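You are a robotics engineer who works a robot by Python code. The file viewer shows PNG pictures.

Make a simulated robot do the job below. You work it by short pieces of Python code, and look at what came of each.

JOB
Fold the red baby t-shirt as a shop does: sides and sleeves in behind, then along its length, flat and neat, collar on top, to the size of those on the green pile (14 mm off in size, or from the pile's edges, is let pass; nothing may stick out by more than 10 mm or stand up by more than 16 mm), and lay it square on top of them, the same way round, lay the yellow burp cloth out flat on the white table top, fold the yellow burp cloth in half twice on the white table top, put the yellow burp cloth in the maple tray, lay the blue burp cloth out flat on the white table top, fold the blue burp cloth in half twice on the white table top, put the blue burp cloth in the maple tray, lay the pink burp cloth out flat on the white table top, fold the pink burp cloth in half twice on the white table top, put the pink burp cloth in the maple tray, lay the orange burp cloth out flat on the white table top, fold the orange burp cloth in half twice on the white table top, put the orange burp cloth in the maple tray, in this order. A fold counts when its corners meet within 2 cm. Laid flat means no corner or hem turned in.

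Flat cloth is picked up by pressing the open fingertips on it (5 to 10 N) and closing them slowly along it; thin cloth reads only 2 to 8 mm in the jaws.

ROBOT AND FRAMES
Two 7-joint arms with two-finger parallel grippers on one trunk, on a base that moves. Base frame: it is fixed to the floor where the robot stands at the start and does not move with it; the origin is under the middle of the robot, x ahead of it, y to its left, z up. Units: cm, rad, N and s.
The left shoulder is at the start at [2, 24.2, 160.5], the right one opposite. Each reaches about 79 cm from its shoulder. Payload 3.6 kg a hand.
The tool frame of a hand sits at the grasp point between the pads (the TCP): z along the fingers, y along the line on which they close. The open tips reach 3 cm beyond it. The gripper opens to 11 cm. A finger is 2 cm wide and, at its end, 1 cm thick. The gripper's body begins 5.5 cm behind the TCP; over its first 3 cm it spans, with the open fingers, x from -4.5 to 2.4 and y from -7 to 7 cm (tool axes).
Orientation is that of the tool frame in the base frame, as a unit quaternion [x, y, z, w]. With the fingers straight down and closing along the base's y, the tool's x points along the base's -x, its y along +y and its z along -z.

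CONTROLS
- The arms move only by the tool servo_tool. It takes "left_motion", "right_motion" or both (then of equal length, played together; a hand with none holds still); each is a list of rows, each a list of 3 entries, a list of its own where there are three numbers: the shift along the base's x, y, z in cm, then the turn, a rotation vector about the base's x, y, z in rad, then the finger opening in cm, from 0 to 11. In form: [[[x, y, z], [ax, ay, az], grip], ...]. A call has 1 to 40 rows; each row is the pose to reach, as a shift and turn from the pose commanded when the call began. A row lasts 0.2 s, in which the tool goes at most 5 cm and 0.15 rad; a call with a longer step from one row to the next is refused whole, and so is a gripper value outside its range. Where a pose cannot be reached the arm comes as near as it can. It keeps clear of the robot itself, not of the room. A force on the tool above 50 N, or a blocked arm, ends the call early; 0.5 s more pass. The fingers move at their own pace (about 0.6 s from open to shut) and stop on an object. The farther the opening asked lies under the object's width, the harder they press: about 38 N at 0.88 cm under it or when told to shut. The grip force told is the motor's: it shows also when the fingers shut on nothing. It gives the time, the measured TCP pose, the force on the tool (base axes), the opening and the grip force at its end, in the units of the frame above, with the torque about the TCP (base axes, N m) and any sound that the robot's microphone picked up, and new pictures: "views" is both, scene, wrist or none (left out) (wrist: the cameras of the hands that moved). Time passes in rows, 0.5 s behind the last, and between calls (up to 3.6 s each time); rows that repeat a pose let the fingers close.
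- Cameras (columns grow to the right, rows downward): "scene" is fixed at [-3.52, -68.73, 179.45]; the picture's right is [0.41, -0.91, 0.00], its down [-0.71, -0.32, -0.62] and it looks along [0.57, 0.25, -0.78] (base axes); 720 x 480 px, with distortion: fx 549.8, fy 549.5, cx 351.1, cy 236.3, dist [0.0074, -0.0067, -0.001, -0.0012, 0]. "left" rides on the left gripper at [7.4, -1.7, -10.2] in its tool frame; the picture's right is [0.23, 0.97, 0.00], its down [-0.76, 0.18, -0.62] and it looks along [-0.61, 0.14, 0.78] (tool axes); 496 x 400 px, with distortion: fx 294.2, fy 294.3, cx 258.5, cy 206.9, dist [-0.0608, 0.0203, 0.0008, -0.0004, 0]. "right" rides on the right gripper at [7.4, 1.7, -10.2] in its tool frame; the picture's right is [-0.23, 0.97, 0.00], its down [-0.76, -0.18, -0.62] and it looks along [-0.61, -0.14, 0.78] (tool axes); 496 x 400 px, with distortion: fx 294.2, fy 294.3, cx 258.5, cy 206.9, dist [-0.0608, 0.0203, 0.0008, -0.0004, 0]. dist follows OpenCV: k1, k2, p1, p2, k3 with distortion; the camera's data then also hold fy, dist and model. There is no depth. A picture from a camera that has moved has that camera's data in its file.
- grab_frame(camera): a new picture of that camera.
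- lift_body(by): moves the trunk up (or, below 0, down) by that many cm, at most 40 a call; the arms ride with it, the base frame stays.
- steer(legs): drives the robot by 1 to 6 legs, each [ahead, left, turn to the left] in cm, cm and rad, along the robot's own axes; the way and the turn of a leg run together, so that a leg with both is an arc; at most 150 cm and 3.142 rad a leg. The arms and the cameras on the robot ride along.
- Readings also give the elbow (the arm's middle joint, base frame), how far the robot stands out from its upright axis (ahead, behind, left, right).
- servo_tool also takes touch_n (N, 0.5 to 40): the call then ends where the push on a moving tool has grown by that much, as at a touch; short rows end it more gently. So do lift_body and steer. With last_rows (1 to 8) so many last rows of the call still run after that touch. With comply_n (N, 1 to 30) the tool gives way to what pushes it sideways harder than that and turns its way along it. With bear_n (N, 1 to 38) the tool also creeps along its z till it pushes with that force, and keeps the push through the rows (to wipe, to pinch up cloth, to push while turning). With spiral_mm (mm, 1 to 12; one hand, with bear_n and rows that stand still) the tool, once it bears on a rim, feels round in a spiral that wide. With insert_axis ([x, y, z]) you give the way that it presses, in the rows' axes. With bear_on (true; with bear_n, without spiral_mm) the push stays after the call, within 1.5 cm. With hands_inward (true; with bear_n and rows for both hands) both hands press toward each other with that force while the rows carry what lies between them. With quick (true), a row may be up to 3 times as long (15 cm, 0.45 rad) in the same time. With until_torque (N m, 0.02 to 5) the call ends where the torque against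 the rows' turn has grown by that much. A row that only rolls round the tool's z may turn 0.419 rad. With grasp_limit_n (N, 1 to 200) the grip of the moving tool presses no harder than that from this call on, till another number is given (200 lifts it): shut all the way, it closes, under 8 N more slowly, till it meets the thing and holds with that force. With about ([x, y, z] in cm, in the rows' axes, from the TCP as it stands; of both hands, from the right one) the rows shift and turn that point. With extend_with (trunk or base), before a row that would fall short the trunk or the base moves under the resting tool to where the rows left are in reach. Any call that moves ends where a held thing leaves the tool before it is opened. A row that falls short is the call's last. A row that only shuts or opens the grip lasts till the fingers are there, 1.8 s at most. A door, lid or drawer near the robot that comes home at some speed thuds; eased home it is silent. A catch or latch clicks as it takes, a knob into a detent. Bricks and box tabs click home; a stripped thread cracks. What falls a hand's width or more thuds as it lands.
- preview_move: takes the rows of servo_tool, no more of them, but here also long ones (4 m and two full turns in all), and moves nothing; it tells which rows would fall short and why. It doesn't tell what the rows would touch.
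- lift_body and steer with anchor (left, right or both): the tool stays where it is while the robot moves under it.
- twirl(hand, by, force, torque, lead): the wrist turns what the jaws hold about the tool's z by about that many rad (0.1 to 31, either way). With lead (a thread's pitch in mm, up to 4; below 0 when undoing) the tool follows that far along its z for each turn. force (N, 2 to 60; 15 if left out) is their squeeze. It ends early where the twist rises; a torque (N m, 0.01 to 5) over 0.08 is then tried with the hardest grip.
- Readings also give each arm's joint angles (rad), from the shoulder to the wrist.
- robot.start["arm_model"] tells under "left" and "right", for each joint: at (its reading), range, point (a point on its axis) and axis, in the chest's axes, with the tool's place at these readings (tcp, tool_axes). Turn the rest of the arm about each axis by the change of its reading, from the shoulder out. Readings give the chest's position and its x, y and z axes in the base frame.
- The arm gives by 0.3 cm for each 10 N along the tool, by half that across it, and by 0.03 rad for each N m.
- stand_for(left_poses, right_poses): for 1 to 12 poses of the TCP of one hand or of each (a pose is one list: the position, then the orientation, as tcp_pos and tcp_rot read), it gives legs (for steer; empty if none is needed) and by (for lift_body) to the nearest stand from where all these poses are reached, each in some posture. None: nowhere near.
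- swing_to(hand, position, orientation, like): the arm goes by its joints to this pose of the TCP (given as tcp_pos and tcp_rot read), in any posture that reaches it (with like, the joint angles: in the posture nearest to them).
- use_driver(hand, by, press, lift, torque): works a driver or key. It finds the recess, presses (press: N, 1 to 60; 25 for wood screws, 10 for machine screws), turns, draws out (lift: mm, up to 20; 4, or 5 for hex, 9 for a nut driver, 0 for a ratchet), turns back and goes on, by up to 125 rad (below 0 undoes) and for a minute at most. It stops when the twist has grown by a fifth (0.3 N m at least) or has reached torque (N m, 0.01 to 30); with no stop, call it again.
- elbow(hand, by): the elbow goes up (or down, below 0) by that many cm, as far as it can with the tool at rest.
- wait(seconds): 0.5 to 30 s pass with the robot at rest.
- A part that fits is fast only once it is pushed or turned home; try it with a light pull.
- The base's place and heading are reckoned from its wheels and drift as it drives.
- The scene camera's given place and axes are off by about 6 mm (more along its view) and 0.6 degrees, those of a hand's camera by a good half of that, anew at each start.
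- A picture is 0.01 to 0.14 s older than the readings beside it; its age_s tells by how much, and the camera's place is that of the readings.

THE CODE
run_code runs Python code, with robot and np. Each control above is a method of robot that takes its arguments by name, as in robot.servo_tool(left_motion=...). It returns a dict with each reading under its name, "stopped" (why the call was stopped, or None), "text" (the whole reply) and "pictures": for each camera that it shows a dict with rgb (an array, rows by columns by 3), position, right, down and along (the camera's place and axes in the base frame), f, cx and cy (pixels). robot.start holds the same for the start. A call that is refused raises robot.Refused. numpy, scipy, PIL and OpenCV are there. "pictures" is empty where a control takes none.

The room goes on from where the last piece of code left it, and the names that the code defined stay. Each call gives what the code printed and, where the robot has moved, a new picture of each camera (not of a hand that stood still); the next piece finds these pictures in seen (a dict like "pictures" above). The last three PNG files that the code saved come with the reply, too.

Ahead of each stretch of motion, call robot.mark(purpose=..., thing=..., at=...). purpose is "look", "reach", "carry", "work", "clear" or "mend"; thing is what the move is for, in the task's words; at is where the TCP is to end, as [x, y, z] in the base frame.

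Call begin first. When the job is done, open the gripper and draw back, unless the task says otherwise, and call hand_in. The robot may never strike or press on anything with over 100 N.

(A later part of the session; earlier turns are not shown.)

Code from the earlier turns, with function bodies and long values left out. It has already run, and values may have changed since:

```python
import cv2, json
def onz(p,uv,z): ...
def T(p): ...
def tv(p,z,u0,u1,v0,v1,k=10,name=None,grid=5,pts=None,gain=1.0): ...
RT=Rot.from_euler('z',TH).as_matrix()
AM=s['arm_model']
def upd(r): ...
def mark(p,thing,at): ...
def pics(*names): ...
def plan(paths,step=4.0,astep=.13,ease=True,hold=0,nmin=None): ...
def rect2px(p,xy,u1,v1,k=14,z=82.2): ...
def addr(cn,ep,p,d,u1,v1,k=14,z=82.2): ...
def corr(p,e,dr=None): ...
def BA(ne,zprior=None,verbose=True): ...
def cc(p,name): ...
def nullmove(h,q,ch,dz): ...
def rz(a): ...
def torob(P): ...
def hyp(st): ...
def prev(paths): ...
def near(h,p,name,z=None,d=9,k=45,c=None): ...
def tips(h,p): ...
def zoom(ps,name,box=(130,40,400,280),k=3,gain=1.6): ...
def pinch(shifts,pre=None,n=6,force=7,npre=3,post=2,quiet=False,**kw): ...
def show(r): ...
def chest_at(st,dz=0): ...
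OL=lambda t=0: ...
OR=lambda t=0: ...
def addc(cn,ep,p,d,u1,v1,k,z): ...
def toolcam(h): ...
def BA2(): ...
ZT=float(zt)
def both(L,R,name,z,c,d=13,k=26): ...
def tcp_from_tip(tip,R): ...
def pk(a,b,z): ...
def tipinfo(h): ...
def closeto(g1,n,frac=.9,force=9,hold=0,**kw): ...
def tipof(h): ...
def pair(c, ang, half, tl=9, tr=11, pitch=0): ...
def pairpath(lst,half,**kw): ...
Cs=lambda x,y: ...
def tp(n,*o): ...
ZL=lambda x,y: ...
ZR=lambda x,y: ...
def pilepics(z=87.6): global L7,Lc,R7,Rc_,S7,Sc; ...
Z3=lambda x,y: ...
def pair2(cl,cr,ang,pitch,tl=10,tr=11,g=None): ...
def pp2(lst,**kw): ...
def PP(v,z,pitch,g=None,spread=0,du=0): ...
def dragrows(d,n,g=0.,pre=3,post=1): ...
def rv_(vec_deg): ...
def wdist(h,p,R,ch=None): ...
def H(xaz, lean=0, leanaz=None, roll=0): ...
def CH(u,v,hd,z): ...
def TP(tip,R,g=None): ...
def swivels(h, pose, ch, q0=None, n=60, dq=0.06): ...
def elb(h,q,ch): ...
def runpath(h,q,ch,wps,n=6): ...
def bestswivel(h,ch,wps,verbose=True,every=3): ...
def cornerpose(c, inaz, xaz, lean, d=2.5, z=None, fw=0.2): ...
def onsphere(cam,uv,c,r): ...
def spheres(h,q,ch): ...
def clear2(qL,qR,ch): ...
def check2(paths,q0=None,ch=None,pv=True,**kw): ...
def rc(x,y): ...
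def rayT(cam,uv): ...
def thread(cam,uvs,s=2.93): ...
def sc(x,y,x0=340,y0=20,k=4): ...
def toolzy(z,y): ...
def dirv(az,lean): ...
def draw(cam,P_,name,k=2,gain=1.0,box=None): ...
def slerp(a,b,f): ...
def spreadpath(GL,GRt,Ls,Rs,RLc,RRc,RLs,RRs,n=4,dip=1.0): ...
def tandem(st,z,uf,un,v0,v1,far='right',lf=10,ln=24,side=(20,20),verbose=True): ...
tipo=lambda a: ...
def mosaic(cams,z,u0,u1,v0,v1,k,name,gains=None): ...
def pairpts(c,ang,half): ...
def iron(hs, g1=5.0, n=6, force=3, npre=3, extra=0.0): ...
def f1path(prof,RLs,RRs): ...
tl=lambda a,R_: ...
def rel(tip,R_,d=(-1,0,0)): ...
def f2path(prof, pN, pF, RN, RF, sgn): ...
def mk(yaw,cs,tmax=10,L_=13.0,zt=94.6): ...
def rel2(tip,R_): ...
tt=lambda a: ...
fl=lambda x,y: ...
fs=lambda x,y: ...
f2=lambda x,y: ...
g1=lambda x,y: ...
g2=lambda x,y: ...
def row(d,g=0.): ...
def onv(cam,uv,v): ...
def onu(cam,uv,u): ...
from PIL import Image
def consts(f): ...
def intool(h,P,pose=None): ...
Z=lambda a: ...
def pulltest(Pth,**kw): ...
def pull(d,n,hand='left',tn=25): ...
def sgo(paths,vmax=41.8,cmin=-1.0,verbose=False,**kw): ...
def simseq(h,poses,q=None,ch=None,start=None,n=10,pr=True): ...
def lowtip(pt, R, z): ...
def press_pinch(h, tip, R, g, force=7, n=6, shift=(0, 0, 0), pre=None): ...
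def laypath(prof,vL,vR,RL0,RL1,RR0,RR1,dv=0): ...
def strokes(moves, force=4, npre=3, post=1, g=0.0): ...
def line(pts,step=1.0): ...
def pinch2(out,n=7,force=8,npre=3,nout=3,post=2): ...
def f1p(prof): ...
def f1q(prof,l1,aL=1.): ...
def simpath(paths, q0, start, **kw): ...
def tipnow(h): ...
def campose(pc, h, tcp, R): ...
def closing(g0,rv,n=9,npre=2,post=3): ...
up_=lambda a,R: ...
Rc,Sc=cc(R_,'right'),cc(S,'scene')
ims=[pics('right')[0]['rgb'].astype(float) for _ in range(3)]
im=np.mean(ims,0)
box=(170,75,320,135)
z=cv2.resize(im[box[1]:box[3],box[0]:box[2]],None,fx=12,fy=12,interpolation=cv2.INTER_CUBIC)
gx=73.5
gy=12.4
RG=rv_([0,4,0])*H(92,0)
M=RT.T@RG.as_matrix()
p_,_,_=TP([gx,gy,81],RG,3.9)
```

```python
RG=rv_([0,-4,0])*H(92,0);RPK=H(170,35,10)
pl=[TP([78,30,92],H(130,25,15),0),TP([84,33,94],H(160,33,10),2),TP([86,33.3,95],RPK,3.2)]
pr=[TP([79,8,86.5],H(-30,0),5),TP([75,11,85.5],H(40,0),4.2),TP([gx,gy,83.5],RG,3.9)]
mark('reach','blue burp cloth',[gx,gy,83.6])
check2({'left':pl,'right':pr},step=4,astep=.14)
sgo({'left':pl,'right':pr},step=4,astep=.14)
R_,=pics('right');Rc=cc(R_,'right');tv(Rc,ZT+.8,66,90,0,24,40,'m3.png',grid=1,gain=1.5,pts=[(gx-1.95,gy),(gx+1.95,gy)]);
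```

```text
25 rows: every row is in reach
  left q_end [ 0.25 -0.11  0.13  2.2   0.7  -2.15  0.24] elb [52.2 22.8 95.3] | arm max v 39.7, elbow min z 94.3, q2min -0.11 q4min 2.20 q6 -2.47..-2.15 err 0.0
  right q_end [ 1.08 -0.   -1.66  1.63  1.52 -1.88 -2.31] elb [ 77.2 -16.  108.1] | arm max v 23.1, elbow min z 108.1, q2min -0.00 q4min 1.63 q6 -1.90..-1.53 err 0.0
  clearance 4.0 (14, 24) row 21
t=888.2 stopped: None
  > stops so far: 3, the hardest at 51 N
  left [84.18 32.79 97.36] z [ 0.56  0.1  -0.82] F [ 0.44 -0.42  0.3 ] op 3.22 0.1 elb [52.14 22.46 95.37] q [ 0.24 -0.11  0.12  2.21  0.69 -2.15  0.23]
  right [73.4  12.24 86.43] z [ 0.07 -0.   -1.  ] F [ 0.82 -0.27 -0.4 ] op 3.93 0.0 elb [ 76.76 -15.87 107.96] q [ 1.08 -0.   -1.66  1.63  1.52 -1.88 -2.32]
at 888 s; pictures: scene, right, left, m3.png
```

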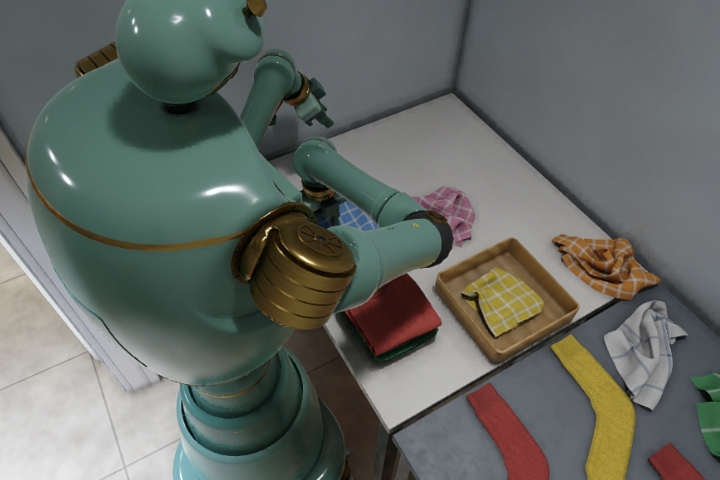

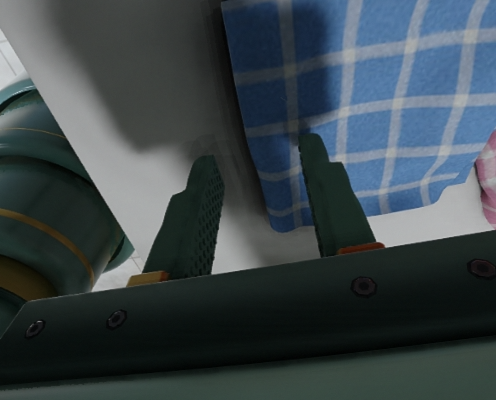

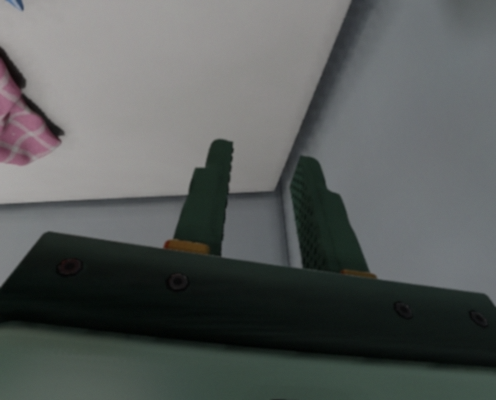

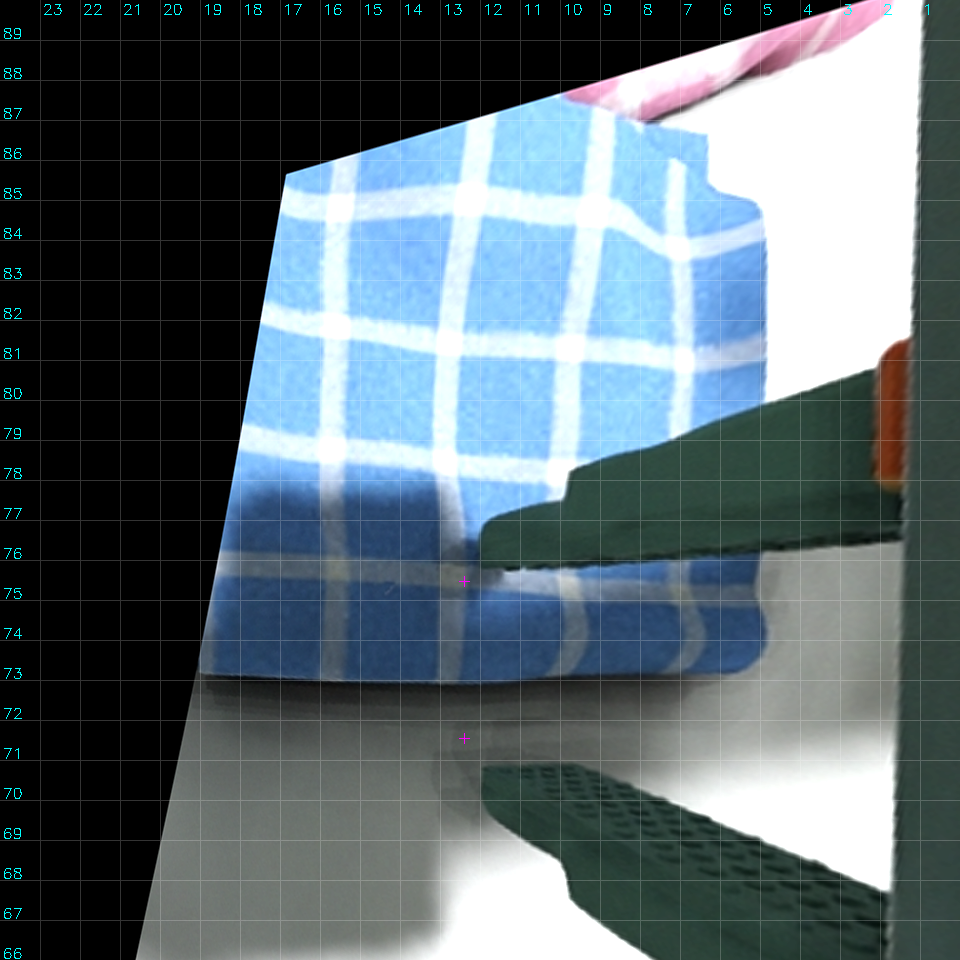

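```python
gx=73.8
sgo({'right':[TP([gx,12.5,81.6],RG,3.9),TP([gx,12.5,ZT+.6],RG,3.9)]},step=1.5,quiet=True)
pinch({'right':[1.3,0,0]},n=7,force=9)
r=upd(robot.servo_tool(right_motion=[row([0,0,.1],0.)]*2+[row([0,0,.2],0.)]*2,views='none'));show(r)
R_,=pics('right');zoom([R_],'w.png',box=(130,40,430,260),k=5,gain=1.9)
```

```text
t=891.9 stopped: None
  > stops so far: 3, the hardest at 51 N
  left [84.12 32.78 97.38] z [ 0.56  0.1  -0.82] F [ 0.15 -0.88 -0.1 ] op 3.22 0.1 elb [52.14 22.46 95.37] q [ 0.24 -0.11  0.12  2.21  0.69 -2.15  0.23]
  right [74.77 12.78 83.42] z [ 0.08  0.01 -1.  ] F [-2.72 -0.02  8.5 ] op 0.3 36.8 elb [ 76.36 -15.91 106.93] q [ 1.03 -0.02 -1.67  1.51  1.42 -1.78 -2.43]
t=892.8 stopped: None
  > stops so far: 3, the hardest at 51 N
  left [84.16 32.8  97.36] z [ 0.56  0.1  -0.82] F [ 0.45 -0.78 -0.2 ] op 3.22 0.0 elb [52.14 22.46 95.37] q [ 0.24 -0.11  0.12  2.21  0.69 -2.15  0.23]
  right [74.93 12.67 83.37] z [ 0.08  0.   -1.  ] F [-0.62  0.16  3.9 ] op 0.3 37.1 elb [ 76.36 -15.91 106.93] q [ 1.03 -0.01 -1.67  1.52  1.42 -1.78 -2.43]
at 893 s; pictures: scene, right, w.png
```

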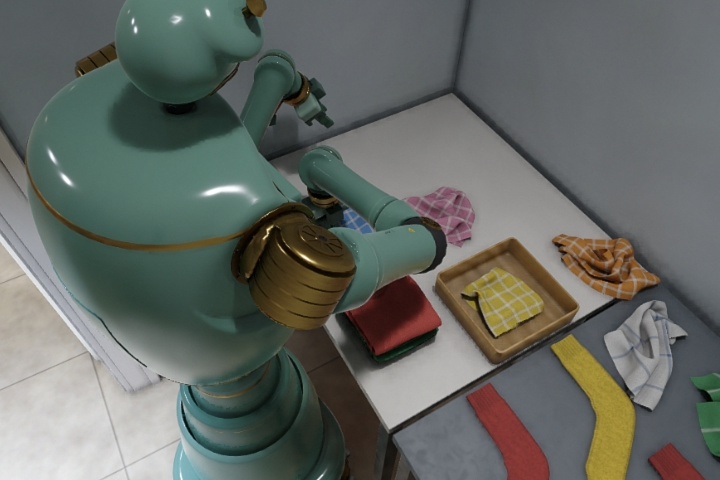

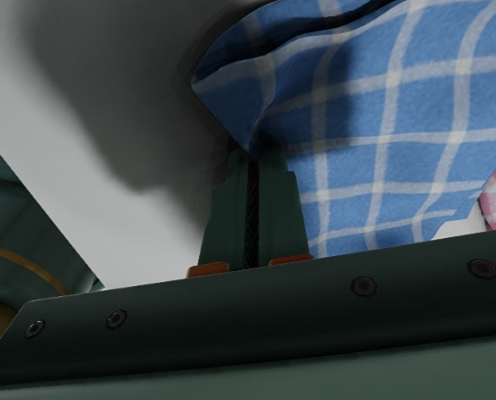

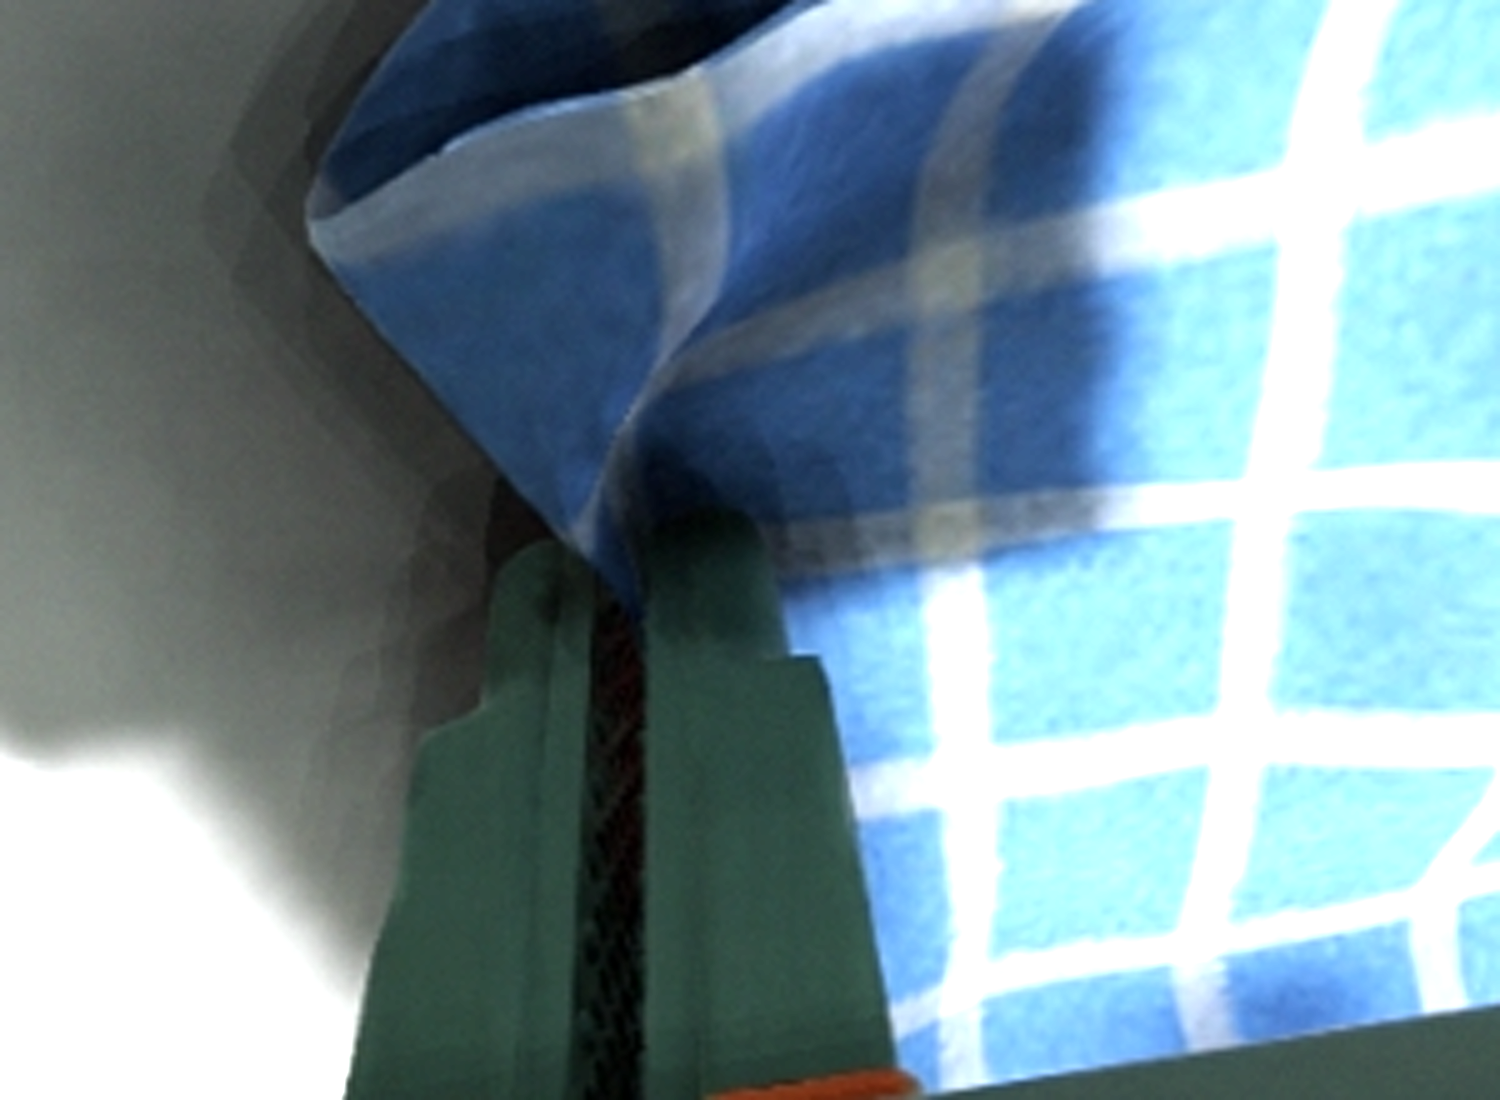

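```python
mark('carry','blue burp cloth',[91,-22,102])
tr=tipnow('right');print(tr)
pr=[TP(tr+[.5,0,2],RG,0),TP([79.5,12,88],H(80,0),0),TP([85,10,95],H(55,0),0),TP([89,3,101],H(10,0),0),TP([90.5,-10,102.5],H(-45,0),0),TP([91,-21,100],H(-85,0),0)]
check2({'right':pr},step=3.5,astep=.13)
sgo({'right':pr[:3]},step=3,astep=.12)
S,L,R_=pics('scene','left','right');zoom([L,R_],'w.png',box=(0,0,496,300),k=2,gain=1.6)
```

```text
[75.17 12.68 80.38]
27 rows: every row is in reach
  right q_end [ 1.72  1.02 -1.76  1.93  2.07 -1.72 -0.05] elb [ 75.  -44.8 126.1] | arm max v 23.3, elbow min z 107.6, q2min -0.01 q4min 1.53 q6 -1.97..-1.72 err 0.0
  clearance 2.3 (13, 24) row 2
t=895.2 stopped: None
  > stops so far: 3, the hardest at 51 N
  left [84.18 32.8  97.35] z [ 0.56  0.1  -0.82] F [-0.  -0.5 -0.1] op 3.22 0.1 elb [52.14 22.46 95.37] q [ 0.24 -0.11  0.12  2.21  0.69 -2.15  0.23]
  right [84.97  9.86 97.89] z [-0. -0. -1.] F [ 0.04 -0.22  0.1 ] op 0.28 36.8 elb [ 82.06 -18.78 116.82] q [ 1.37  0.12 -1.5   1.53  1.92 -1.95 -1.9 ]
at 896 s; pictures: scene, right, w.png
```

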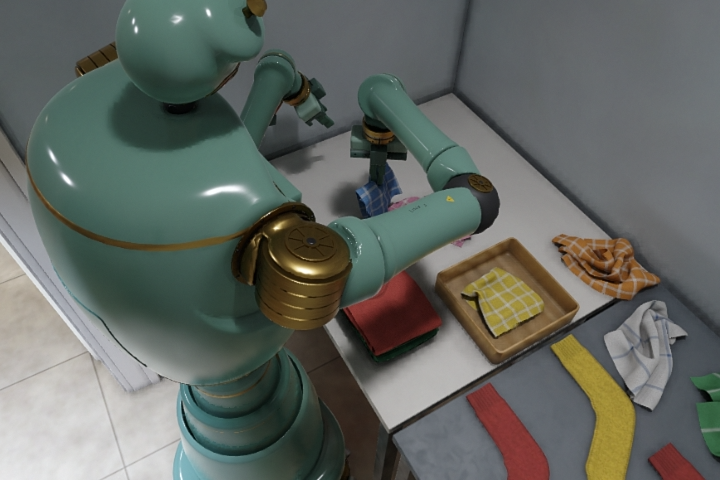

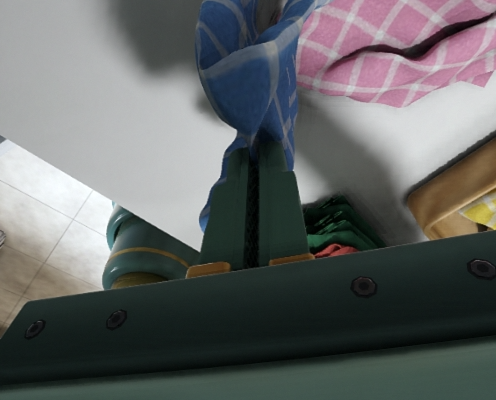

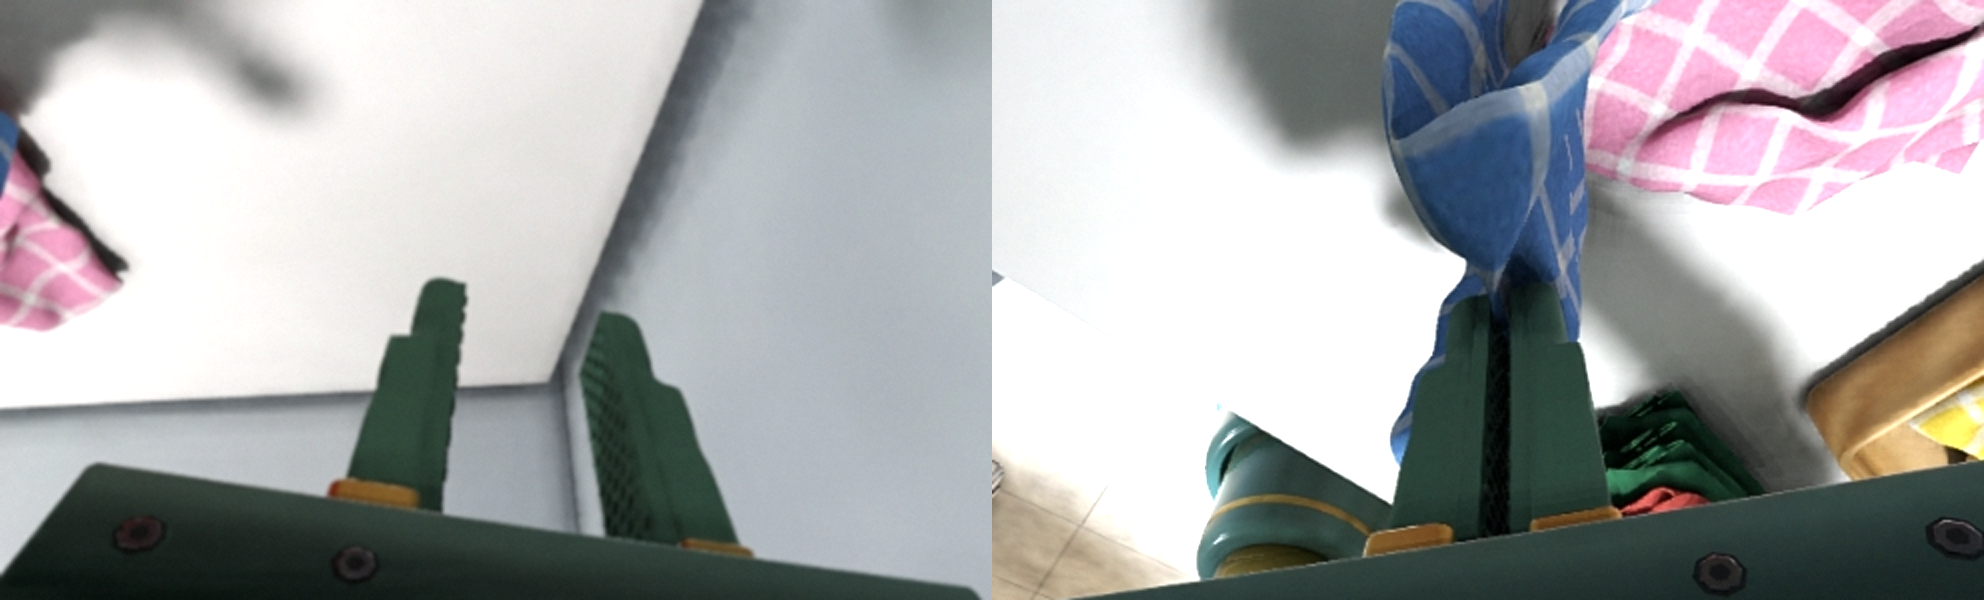

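```python
sgo({'right':pr[3:]},step=3,astep=.12)
S,R_=pics('scene','right');Rc,Sc=cc(R_,'right'),cc(S,'scene')
zoom([S],'s.png',box=(400,150,620,380),k=4.5,gain=1.4)
tv(Rc,82.5,82,112,-36,-6,32,'m3.png',grid=2,gain=1.4);
```

```text
t=901.8 stopped: None
  > stops so far: 3, the hardest at 51 N
  left [84.18 32.79 97.36] z [ 0.56  0.1  -0.82] F [ 0.36  0.02 -0.3 ] op 3.22 0.0 elb [52.14 22.46 95.37] q [ 0.24 -0.11  0.12  2.21  0.69 -2.15  0.23]
  right [ 90.92 -20.85 103.01] z [ 0.  0. -1.] F [-0.02  0.36 -1.  ] op 0.3 37.0 elb [ 75.17 -44.99 126.23] q [ 1.73  1.02 -1.77  1.94  2.07 -1.71 -0.05]
at 902 s; pictures: scene, right, s.png, m3.png
```

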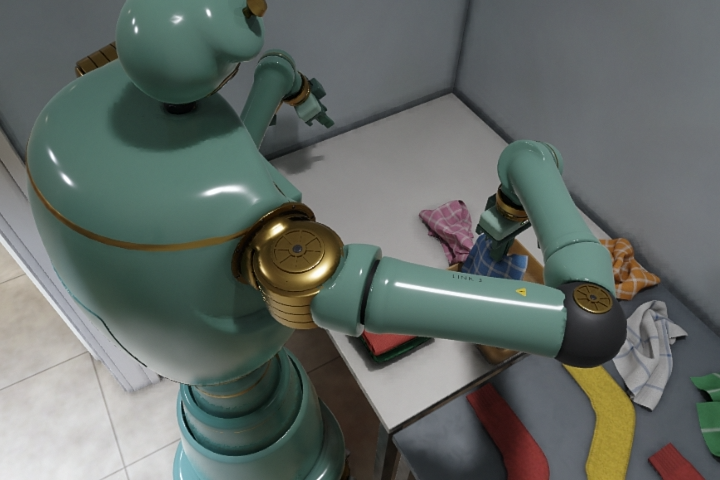

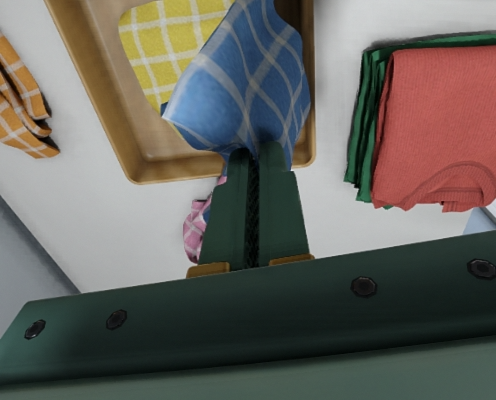

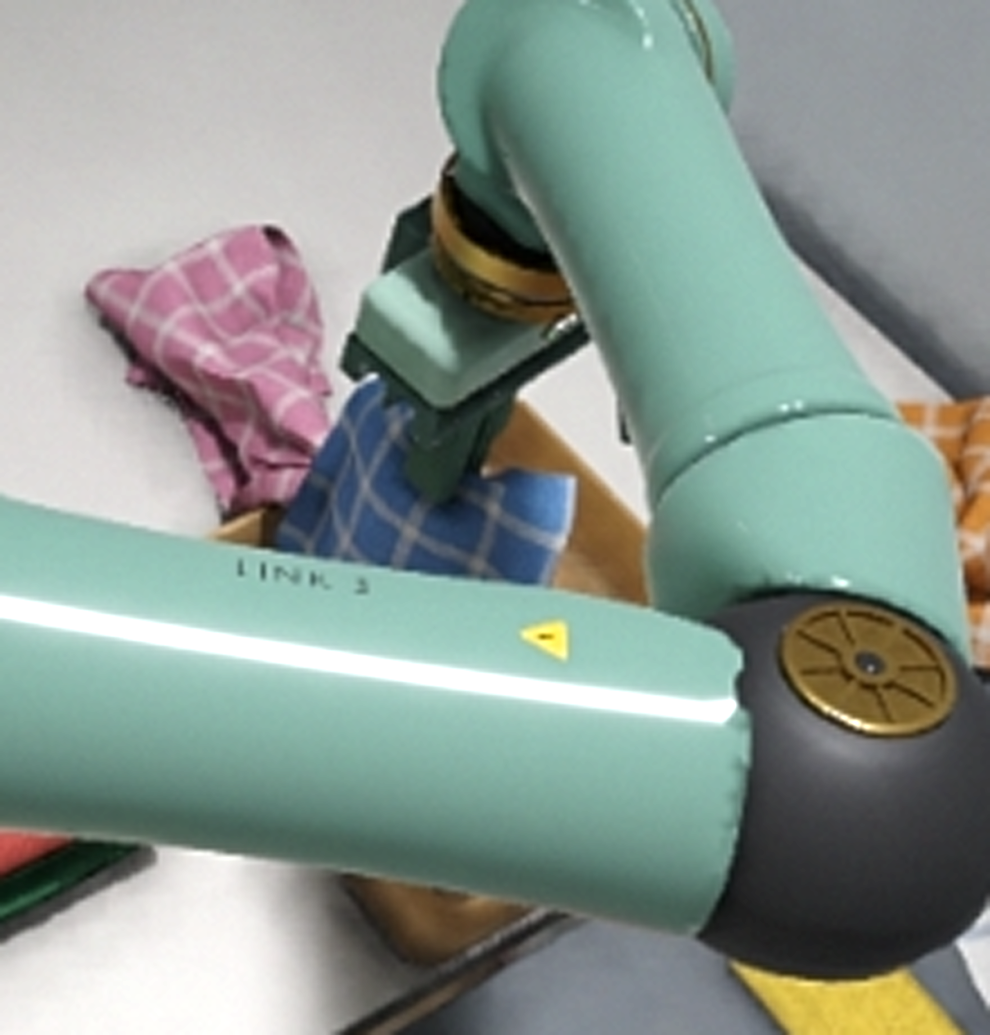

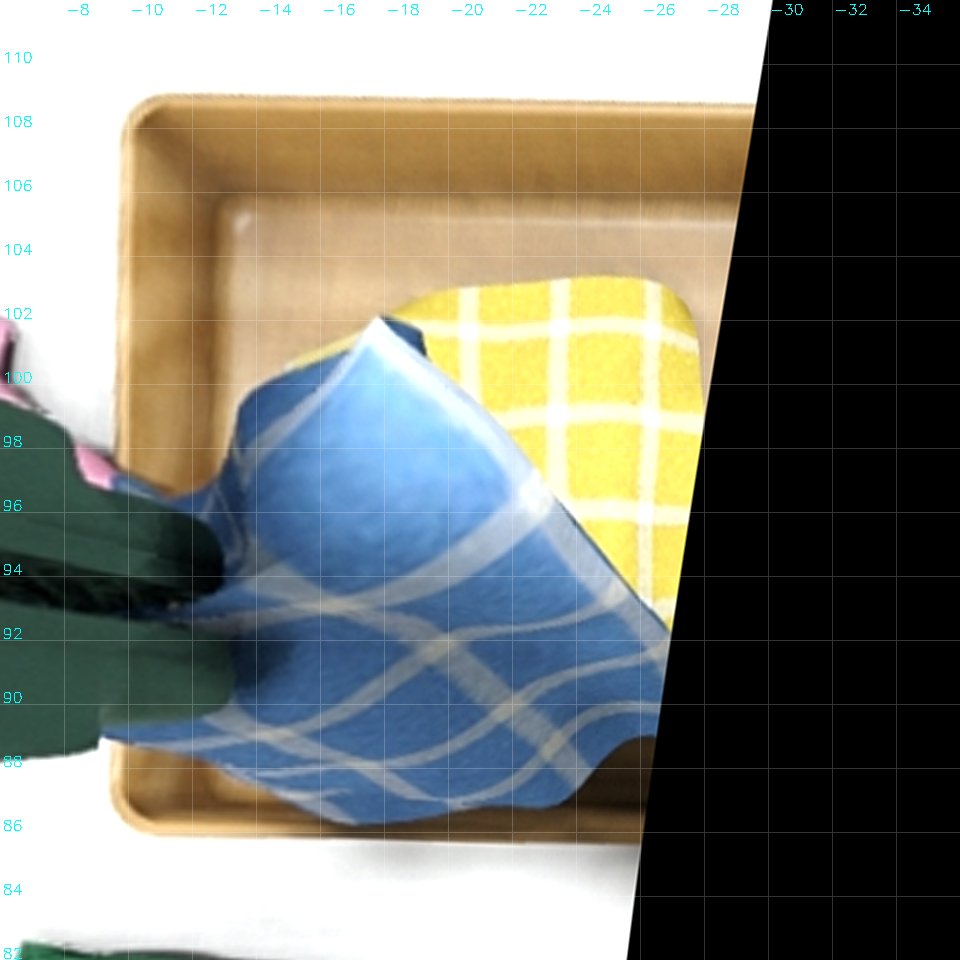

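```python
RT_=H(-90,0)
mark('carry','blue burp cloth',[102.5,-19.8,87])
sgo({'right':[TP([91.3,-21.3,97],H(-88,0),0),TP([92.6,-20.8,94.8],RT_,0),TP([96,-20.3,93.6],RT_,0),TP([99.5,-20,91],RT_,0),TP([101.8,-19.8,87.8],RT_,0),TP([102.5,-19.8,84.6],RT_,0)]},step=1.7)
S,R_=pics('scene','right');Rc,Sc=cc(R_,'right'),cc(S,'scene')
zoom([S],'s.png',box=(400,180,620,380),k=5,gain=1.4);zoom([R_],'w.png',box=(60,0,496,280),k=3.6,gain=1.6)
```

```text
t=905.5 stopped: None
  > stops so far: 3, the hardest at 51 N
  left [84.18 32.78 97.36] z [ 0.56  0.1  -0.82] F [ 0.11 -1.16  0.6 ] op 3.22 0.1 elb [52.14 22.46 95.37] q [ 0.24 -0.11  0.12  2.21  0.69 -2.15  0.23]
  right [102.51 -20.    87.5 ] z [-0.  0. -1.] F [-0.14 -0.48  0.6 ] op 0.3 36.5 elb [ 80.29 -34.77 117.2 ] q [ 1.36  0.63 -1.7   1.12  1.89 -1.42 -0.48]
at 906 s; pictures: scene, right, s.png, w.png
```

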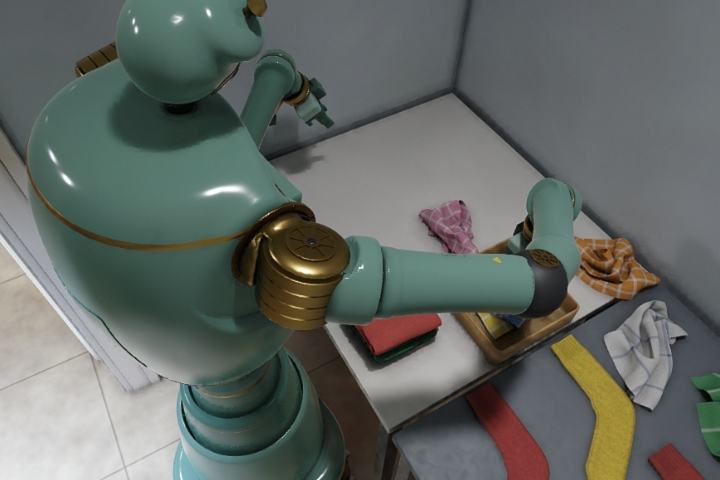

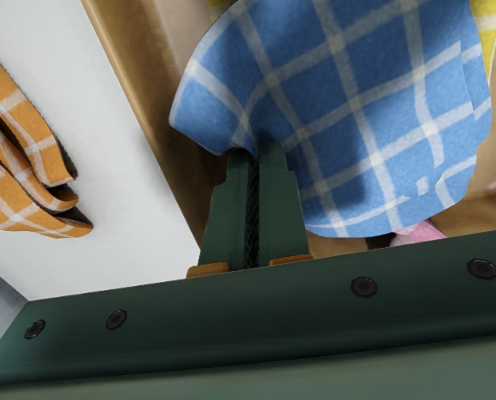

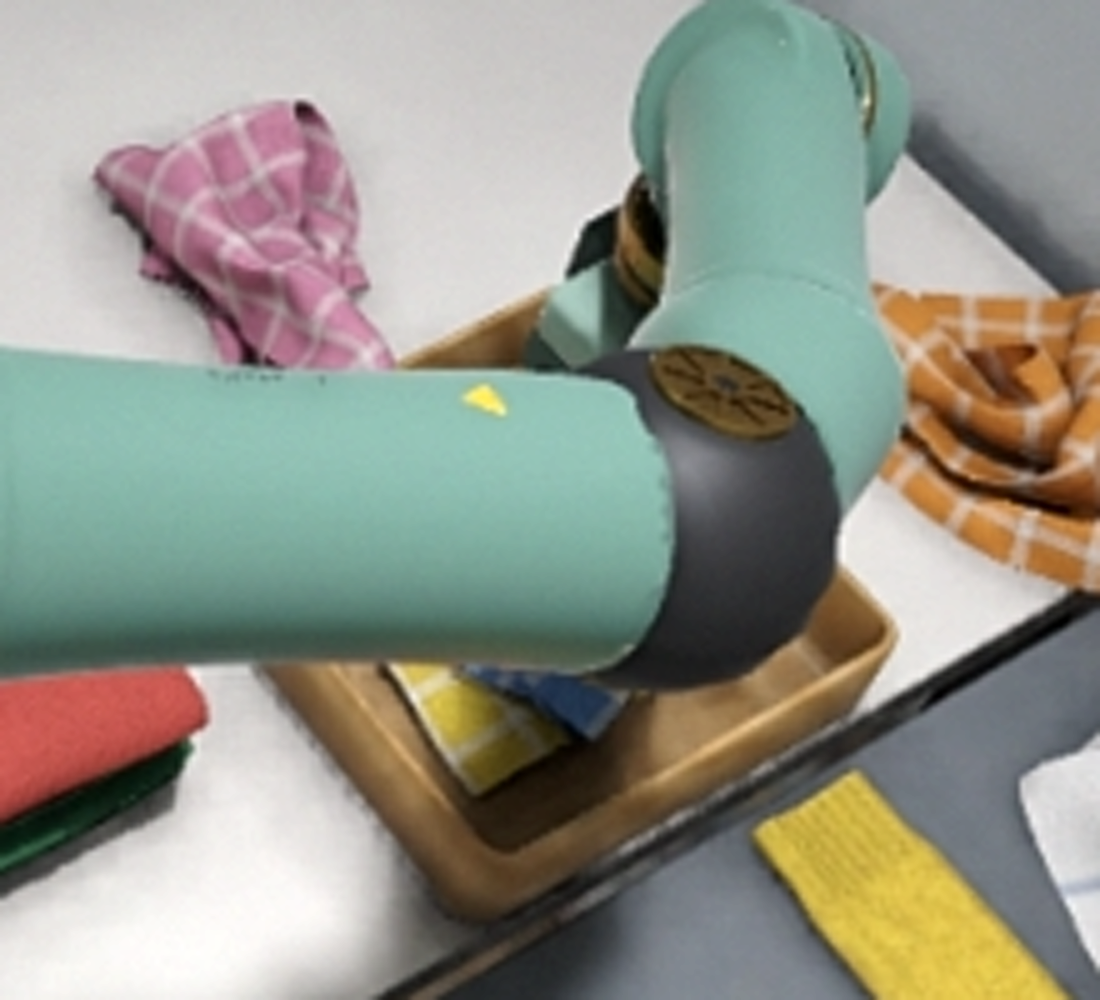

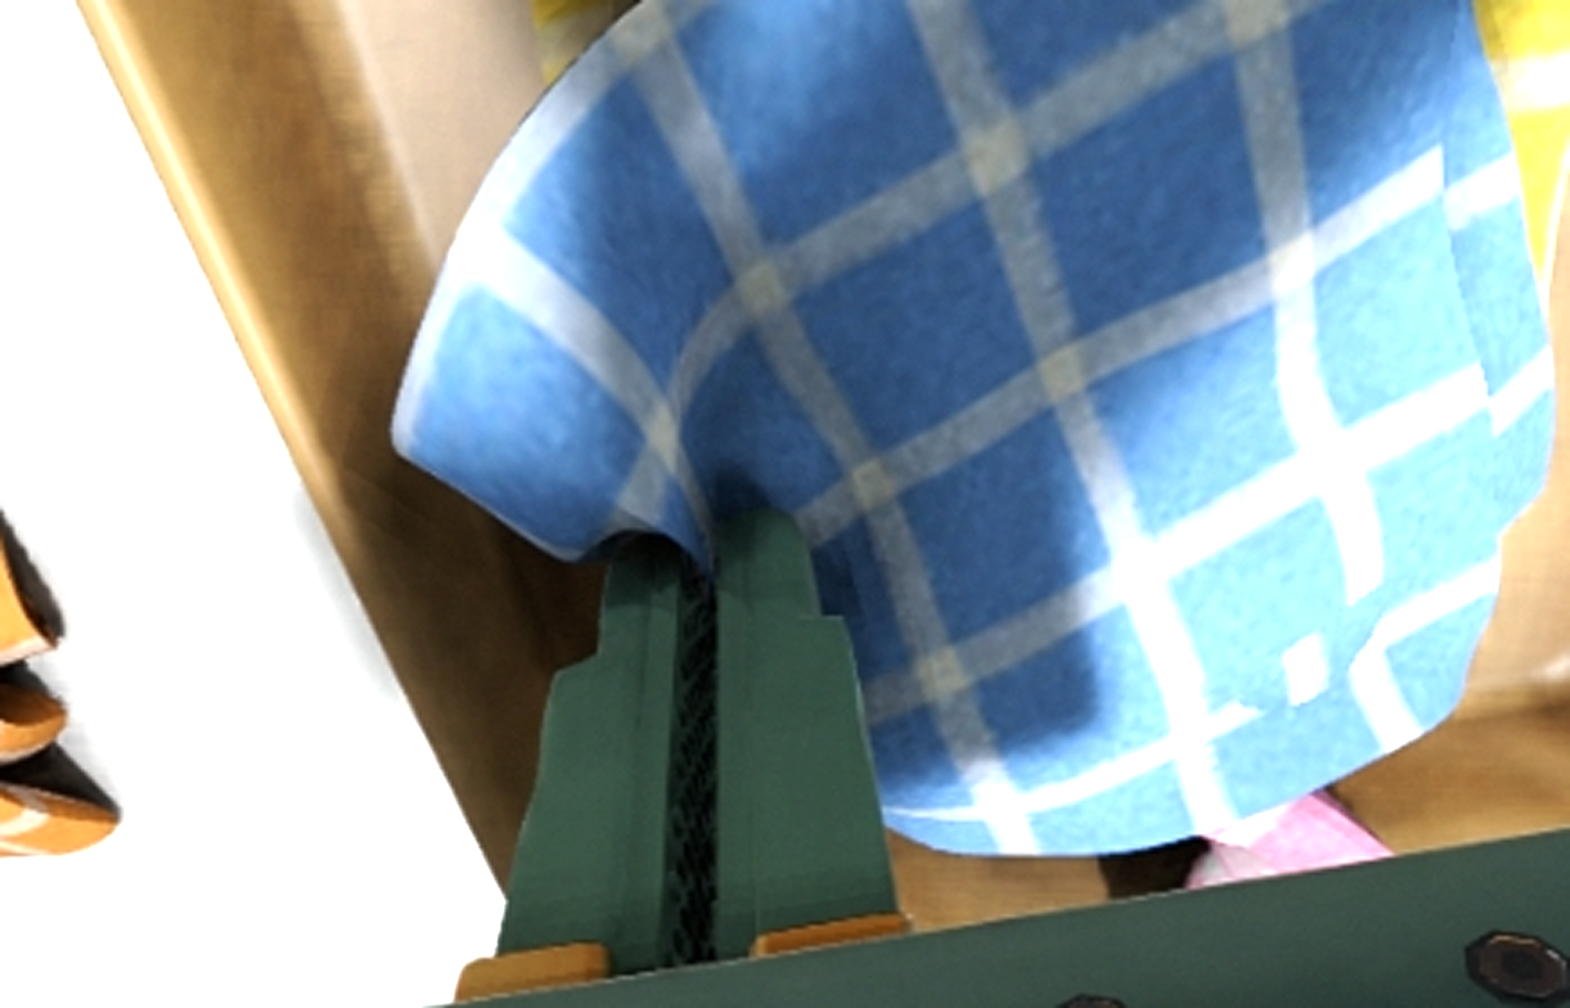

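```python
mark('clear','blue burp cloth',[102.4,-19.5,91])
sgo({'right':[TP([102.6,-20,84],RT_,0),TP([102.6,-20,84],RT_,3.2),TP([102.6,-19.8,85.5],RT_,3.4),TP([102.8,-19,88],RT_,3.6)]},step=1.2,hold=4)
S,R_=pics('scene','right');Rc,Sc=cc(R_,'right'),cc(S,'scene')
zoom([R_],'w.png',box=(100,0,496,280),k=3.6,gain=1.6);tv(Rc,83.5,86,110,-32,-8,40,'m3.png',grid=1,gain=1.5);
```

```text
t=907.8 stopped: None
  > stops so far: 3, the hardest at 51 N
  left [84.18 32.78 97.36] z [ 0.56  0.1  -0.82] F [-0.14  0.52 -0.8 ] op 3.22 0.0 elb [52.14 22.46 95.37] q [ 0.24 -0.11  0.12  2.21  0.7  -2.15  0.23]
  right [102.72 -18.83  91.14] z [-0. -0. -1.] F [-0.08 -0.56  0.  ] op 3.56 0.1 elb [ 80.73 -35.1  119.43] q [ 1.45  0.64 -1.73  1.2   1.94 -1.48 -0.39]
at 908 s; pictures: scene, right, w.png, m3.png
```

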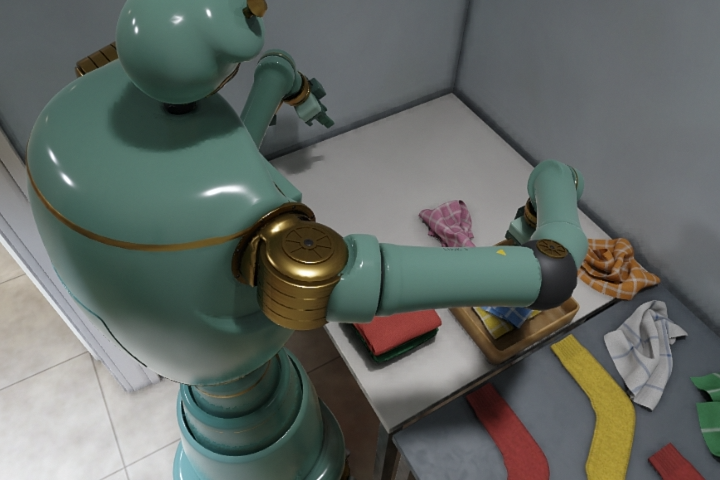

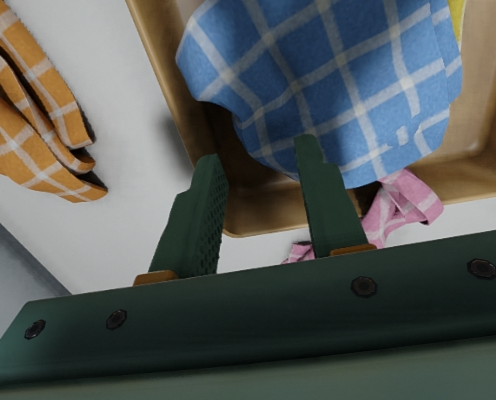

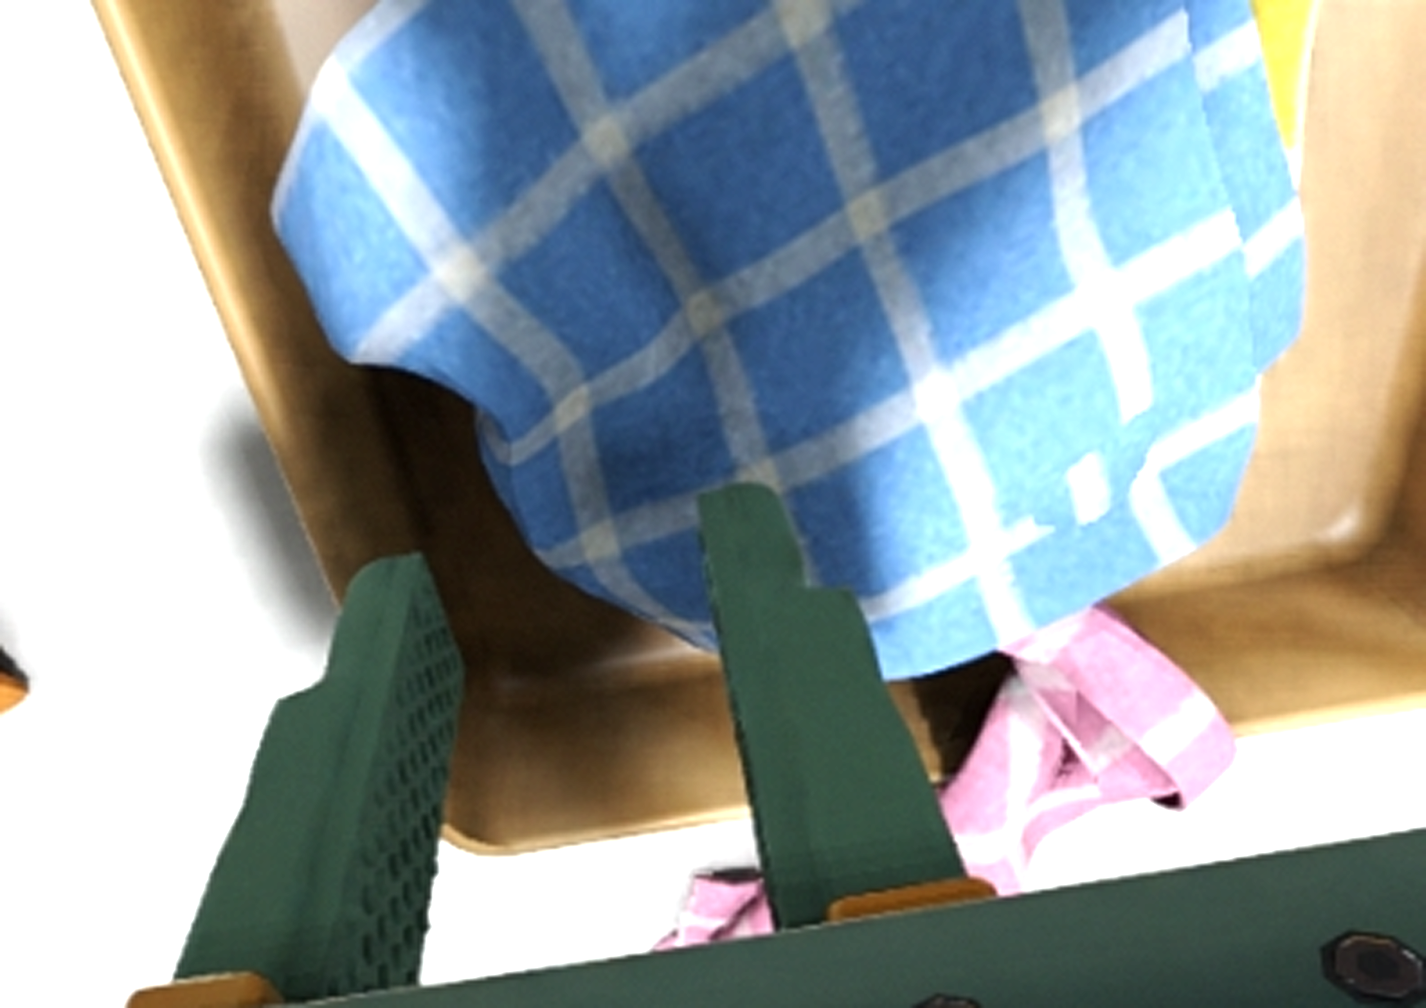

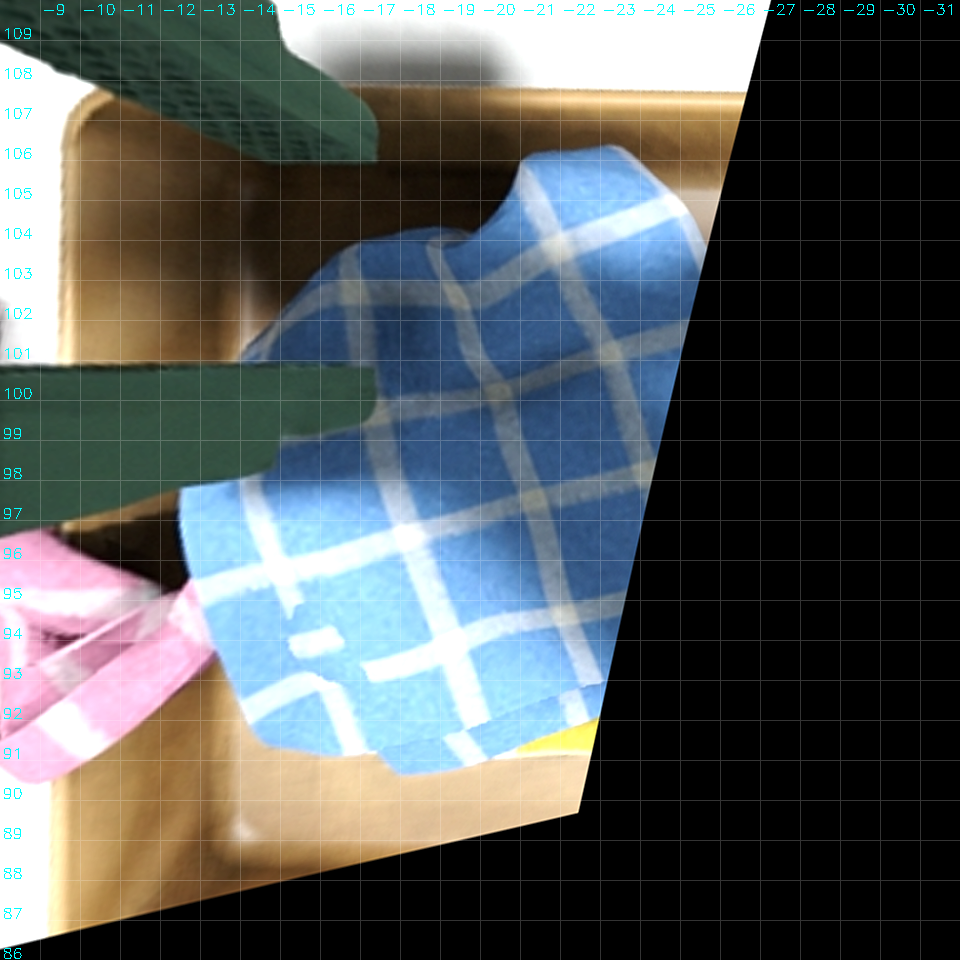

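```python
Ro=campose(Rc,'right',[102.51,-20,87.5],H(-90,0))
for z in(81.5,82.5): print(z,'yellow far edge',T(onz(Ro,[(208,2),(211,22)],z)).round(1).tolist(),'near edge',T(onz(Ro,[(496,45),(488,80)],z)).round(1).tolist(),T(onz(Rc,[(465,2),(460,48)],z)).round(1).tolist())
zoom([S],'s.png',box=(440,280,590,370),k=10,gain=1.4)
print([T(onz(Sc,[uv],82.3)).round(1).tolist() for uv in[(496,338),(478,315),(516,329)]])
tp('stripe crossing near hem',(Ro,(376.5,157)),(Rc,(359.5,111.5)))
tp('mid crossing',(Ro,(301.5,134)),(Rc,(295.5,87)))
tp('crossing 2',(Ro,(354,104)),(Rc,(341,60)))
```

```text
81.5 yellow far edge [[103.3, -26.7, 81.5], [103.4, -25.9, 81.5]] near edge [[90.1, -22.0, 81.5], [90.1, -20.3, 81.5]] [[90.0, -22.3, 81.5], [89.9, -19.9, 81.5]]
82.5 yellow far edge [[103.1, -26.7, 82.5], [103.2, -26.0, 82.5]] near edge [[90.7, -22.3, 82.5], [90.7, -20.7, 82.5]] [[90.6, -22.5, 82.5], [90.5, -20.2, 82.5]]
[[89.3, -28.2, 82.3], [89.5, -22.3, 82.3], [94.0, -28.6, 82.3]]
stripe crossing near hem [ 96.46 -18.03  83.29] [0.06, 0.06]
mid crossing [100.19 -20.53  83.86] [0.03, 0.03]
crossing 2 [ 97.44 -21.22  83.21] [0.03, 0.03]
at 908 s; pictures: s.png
```

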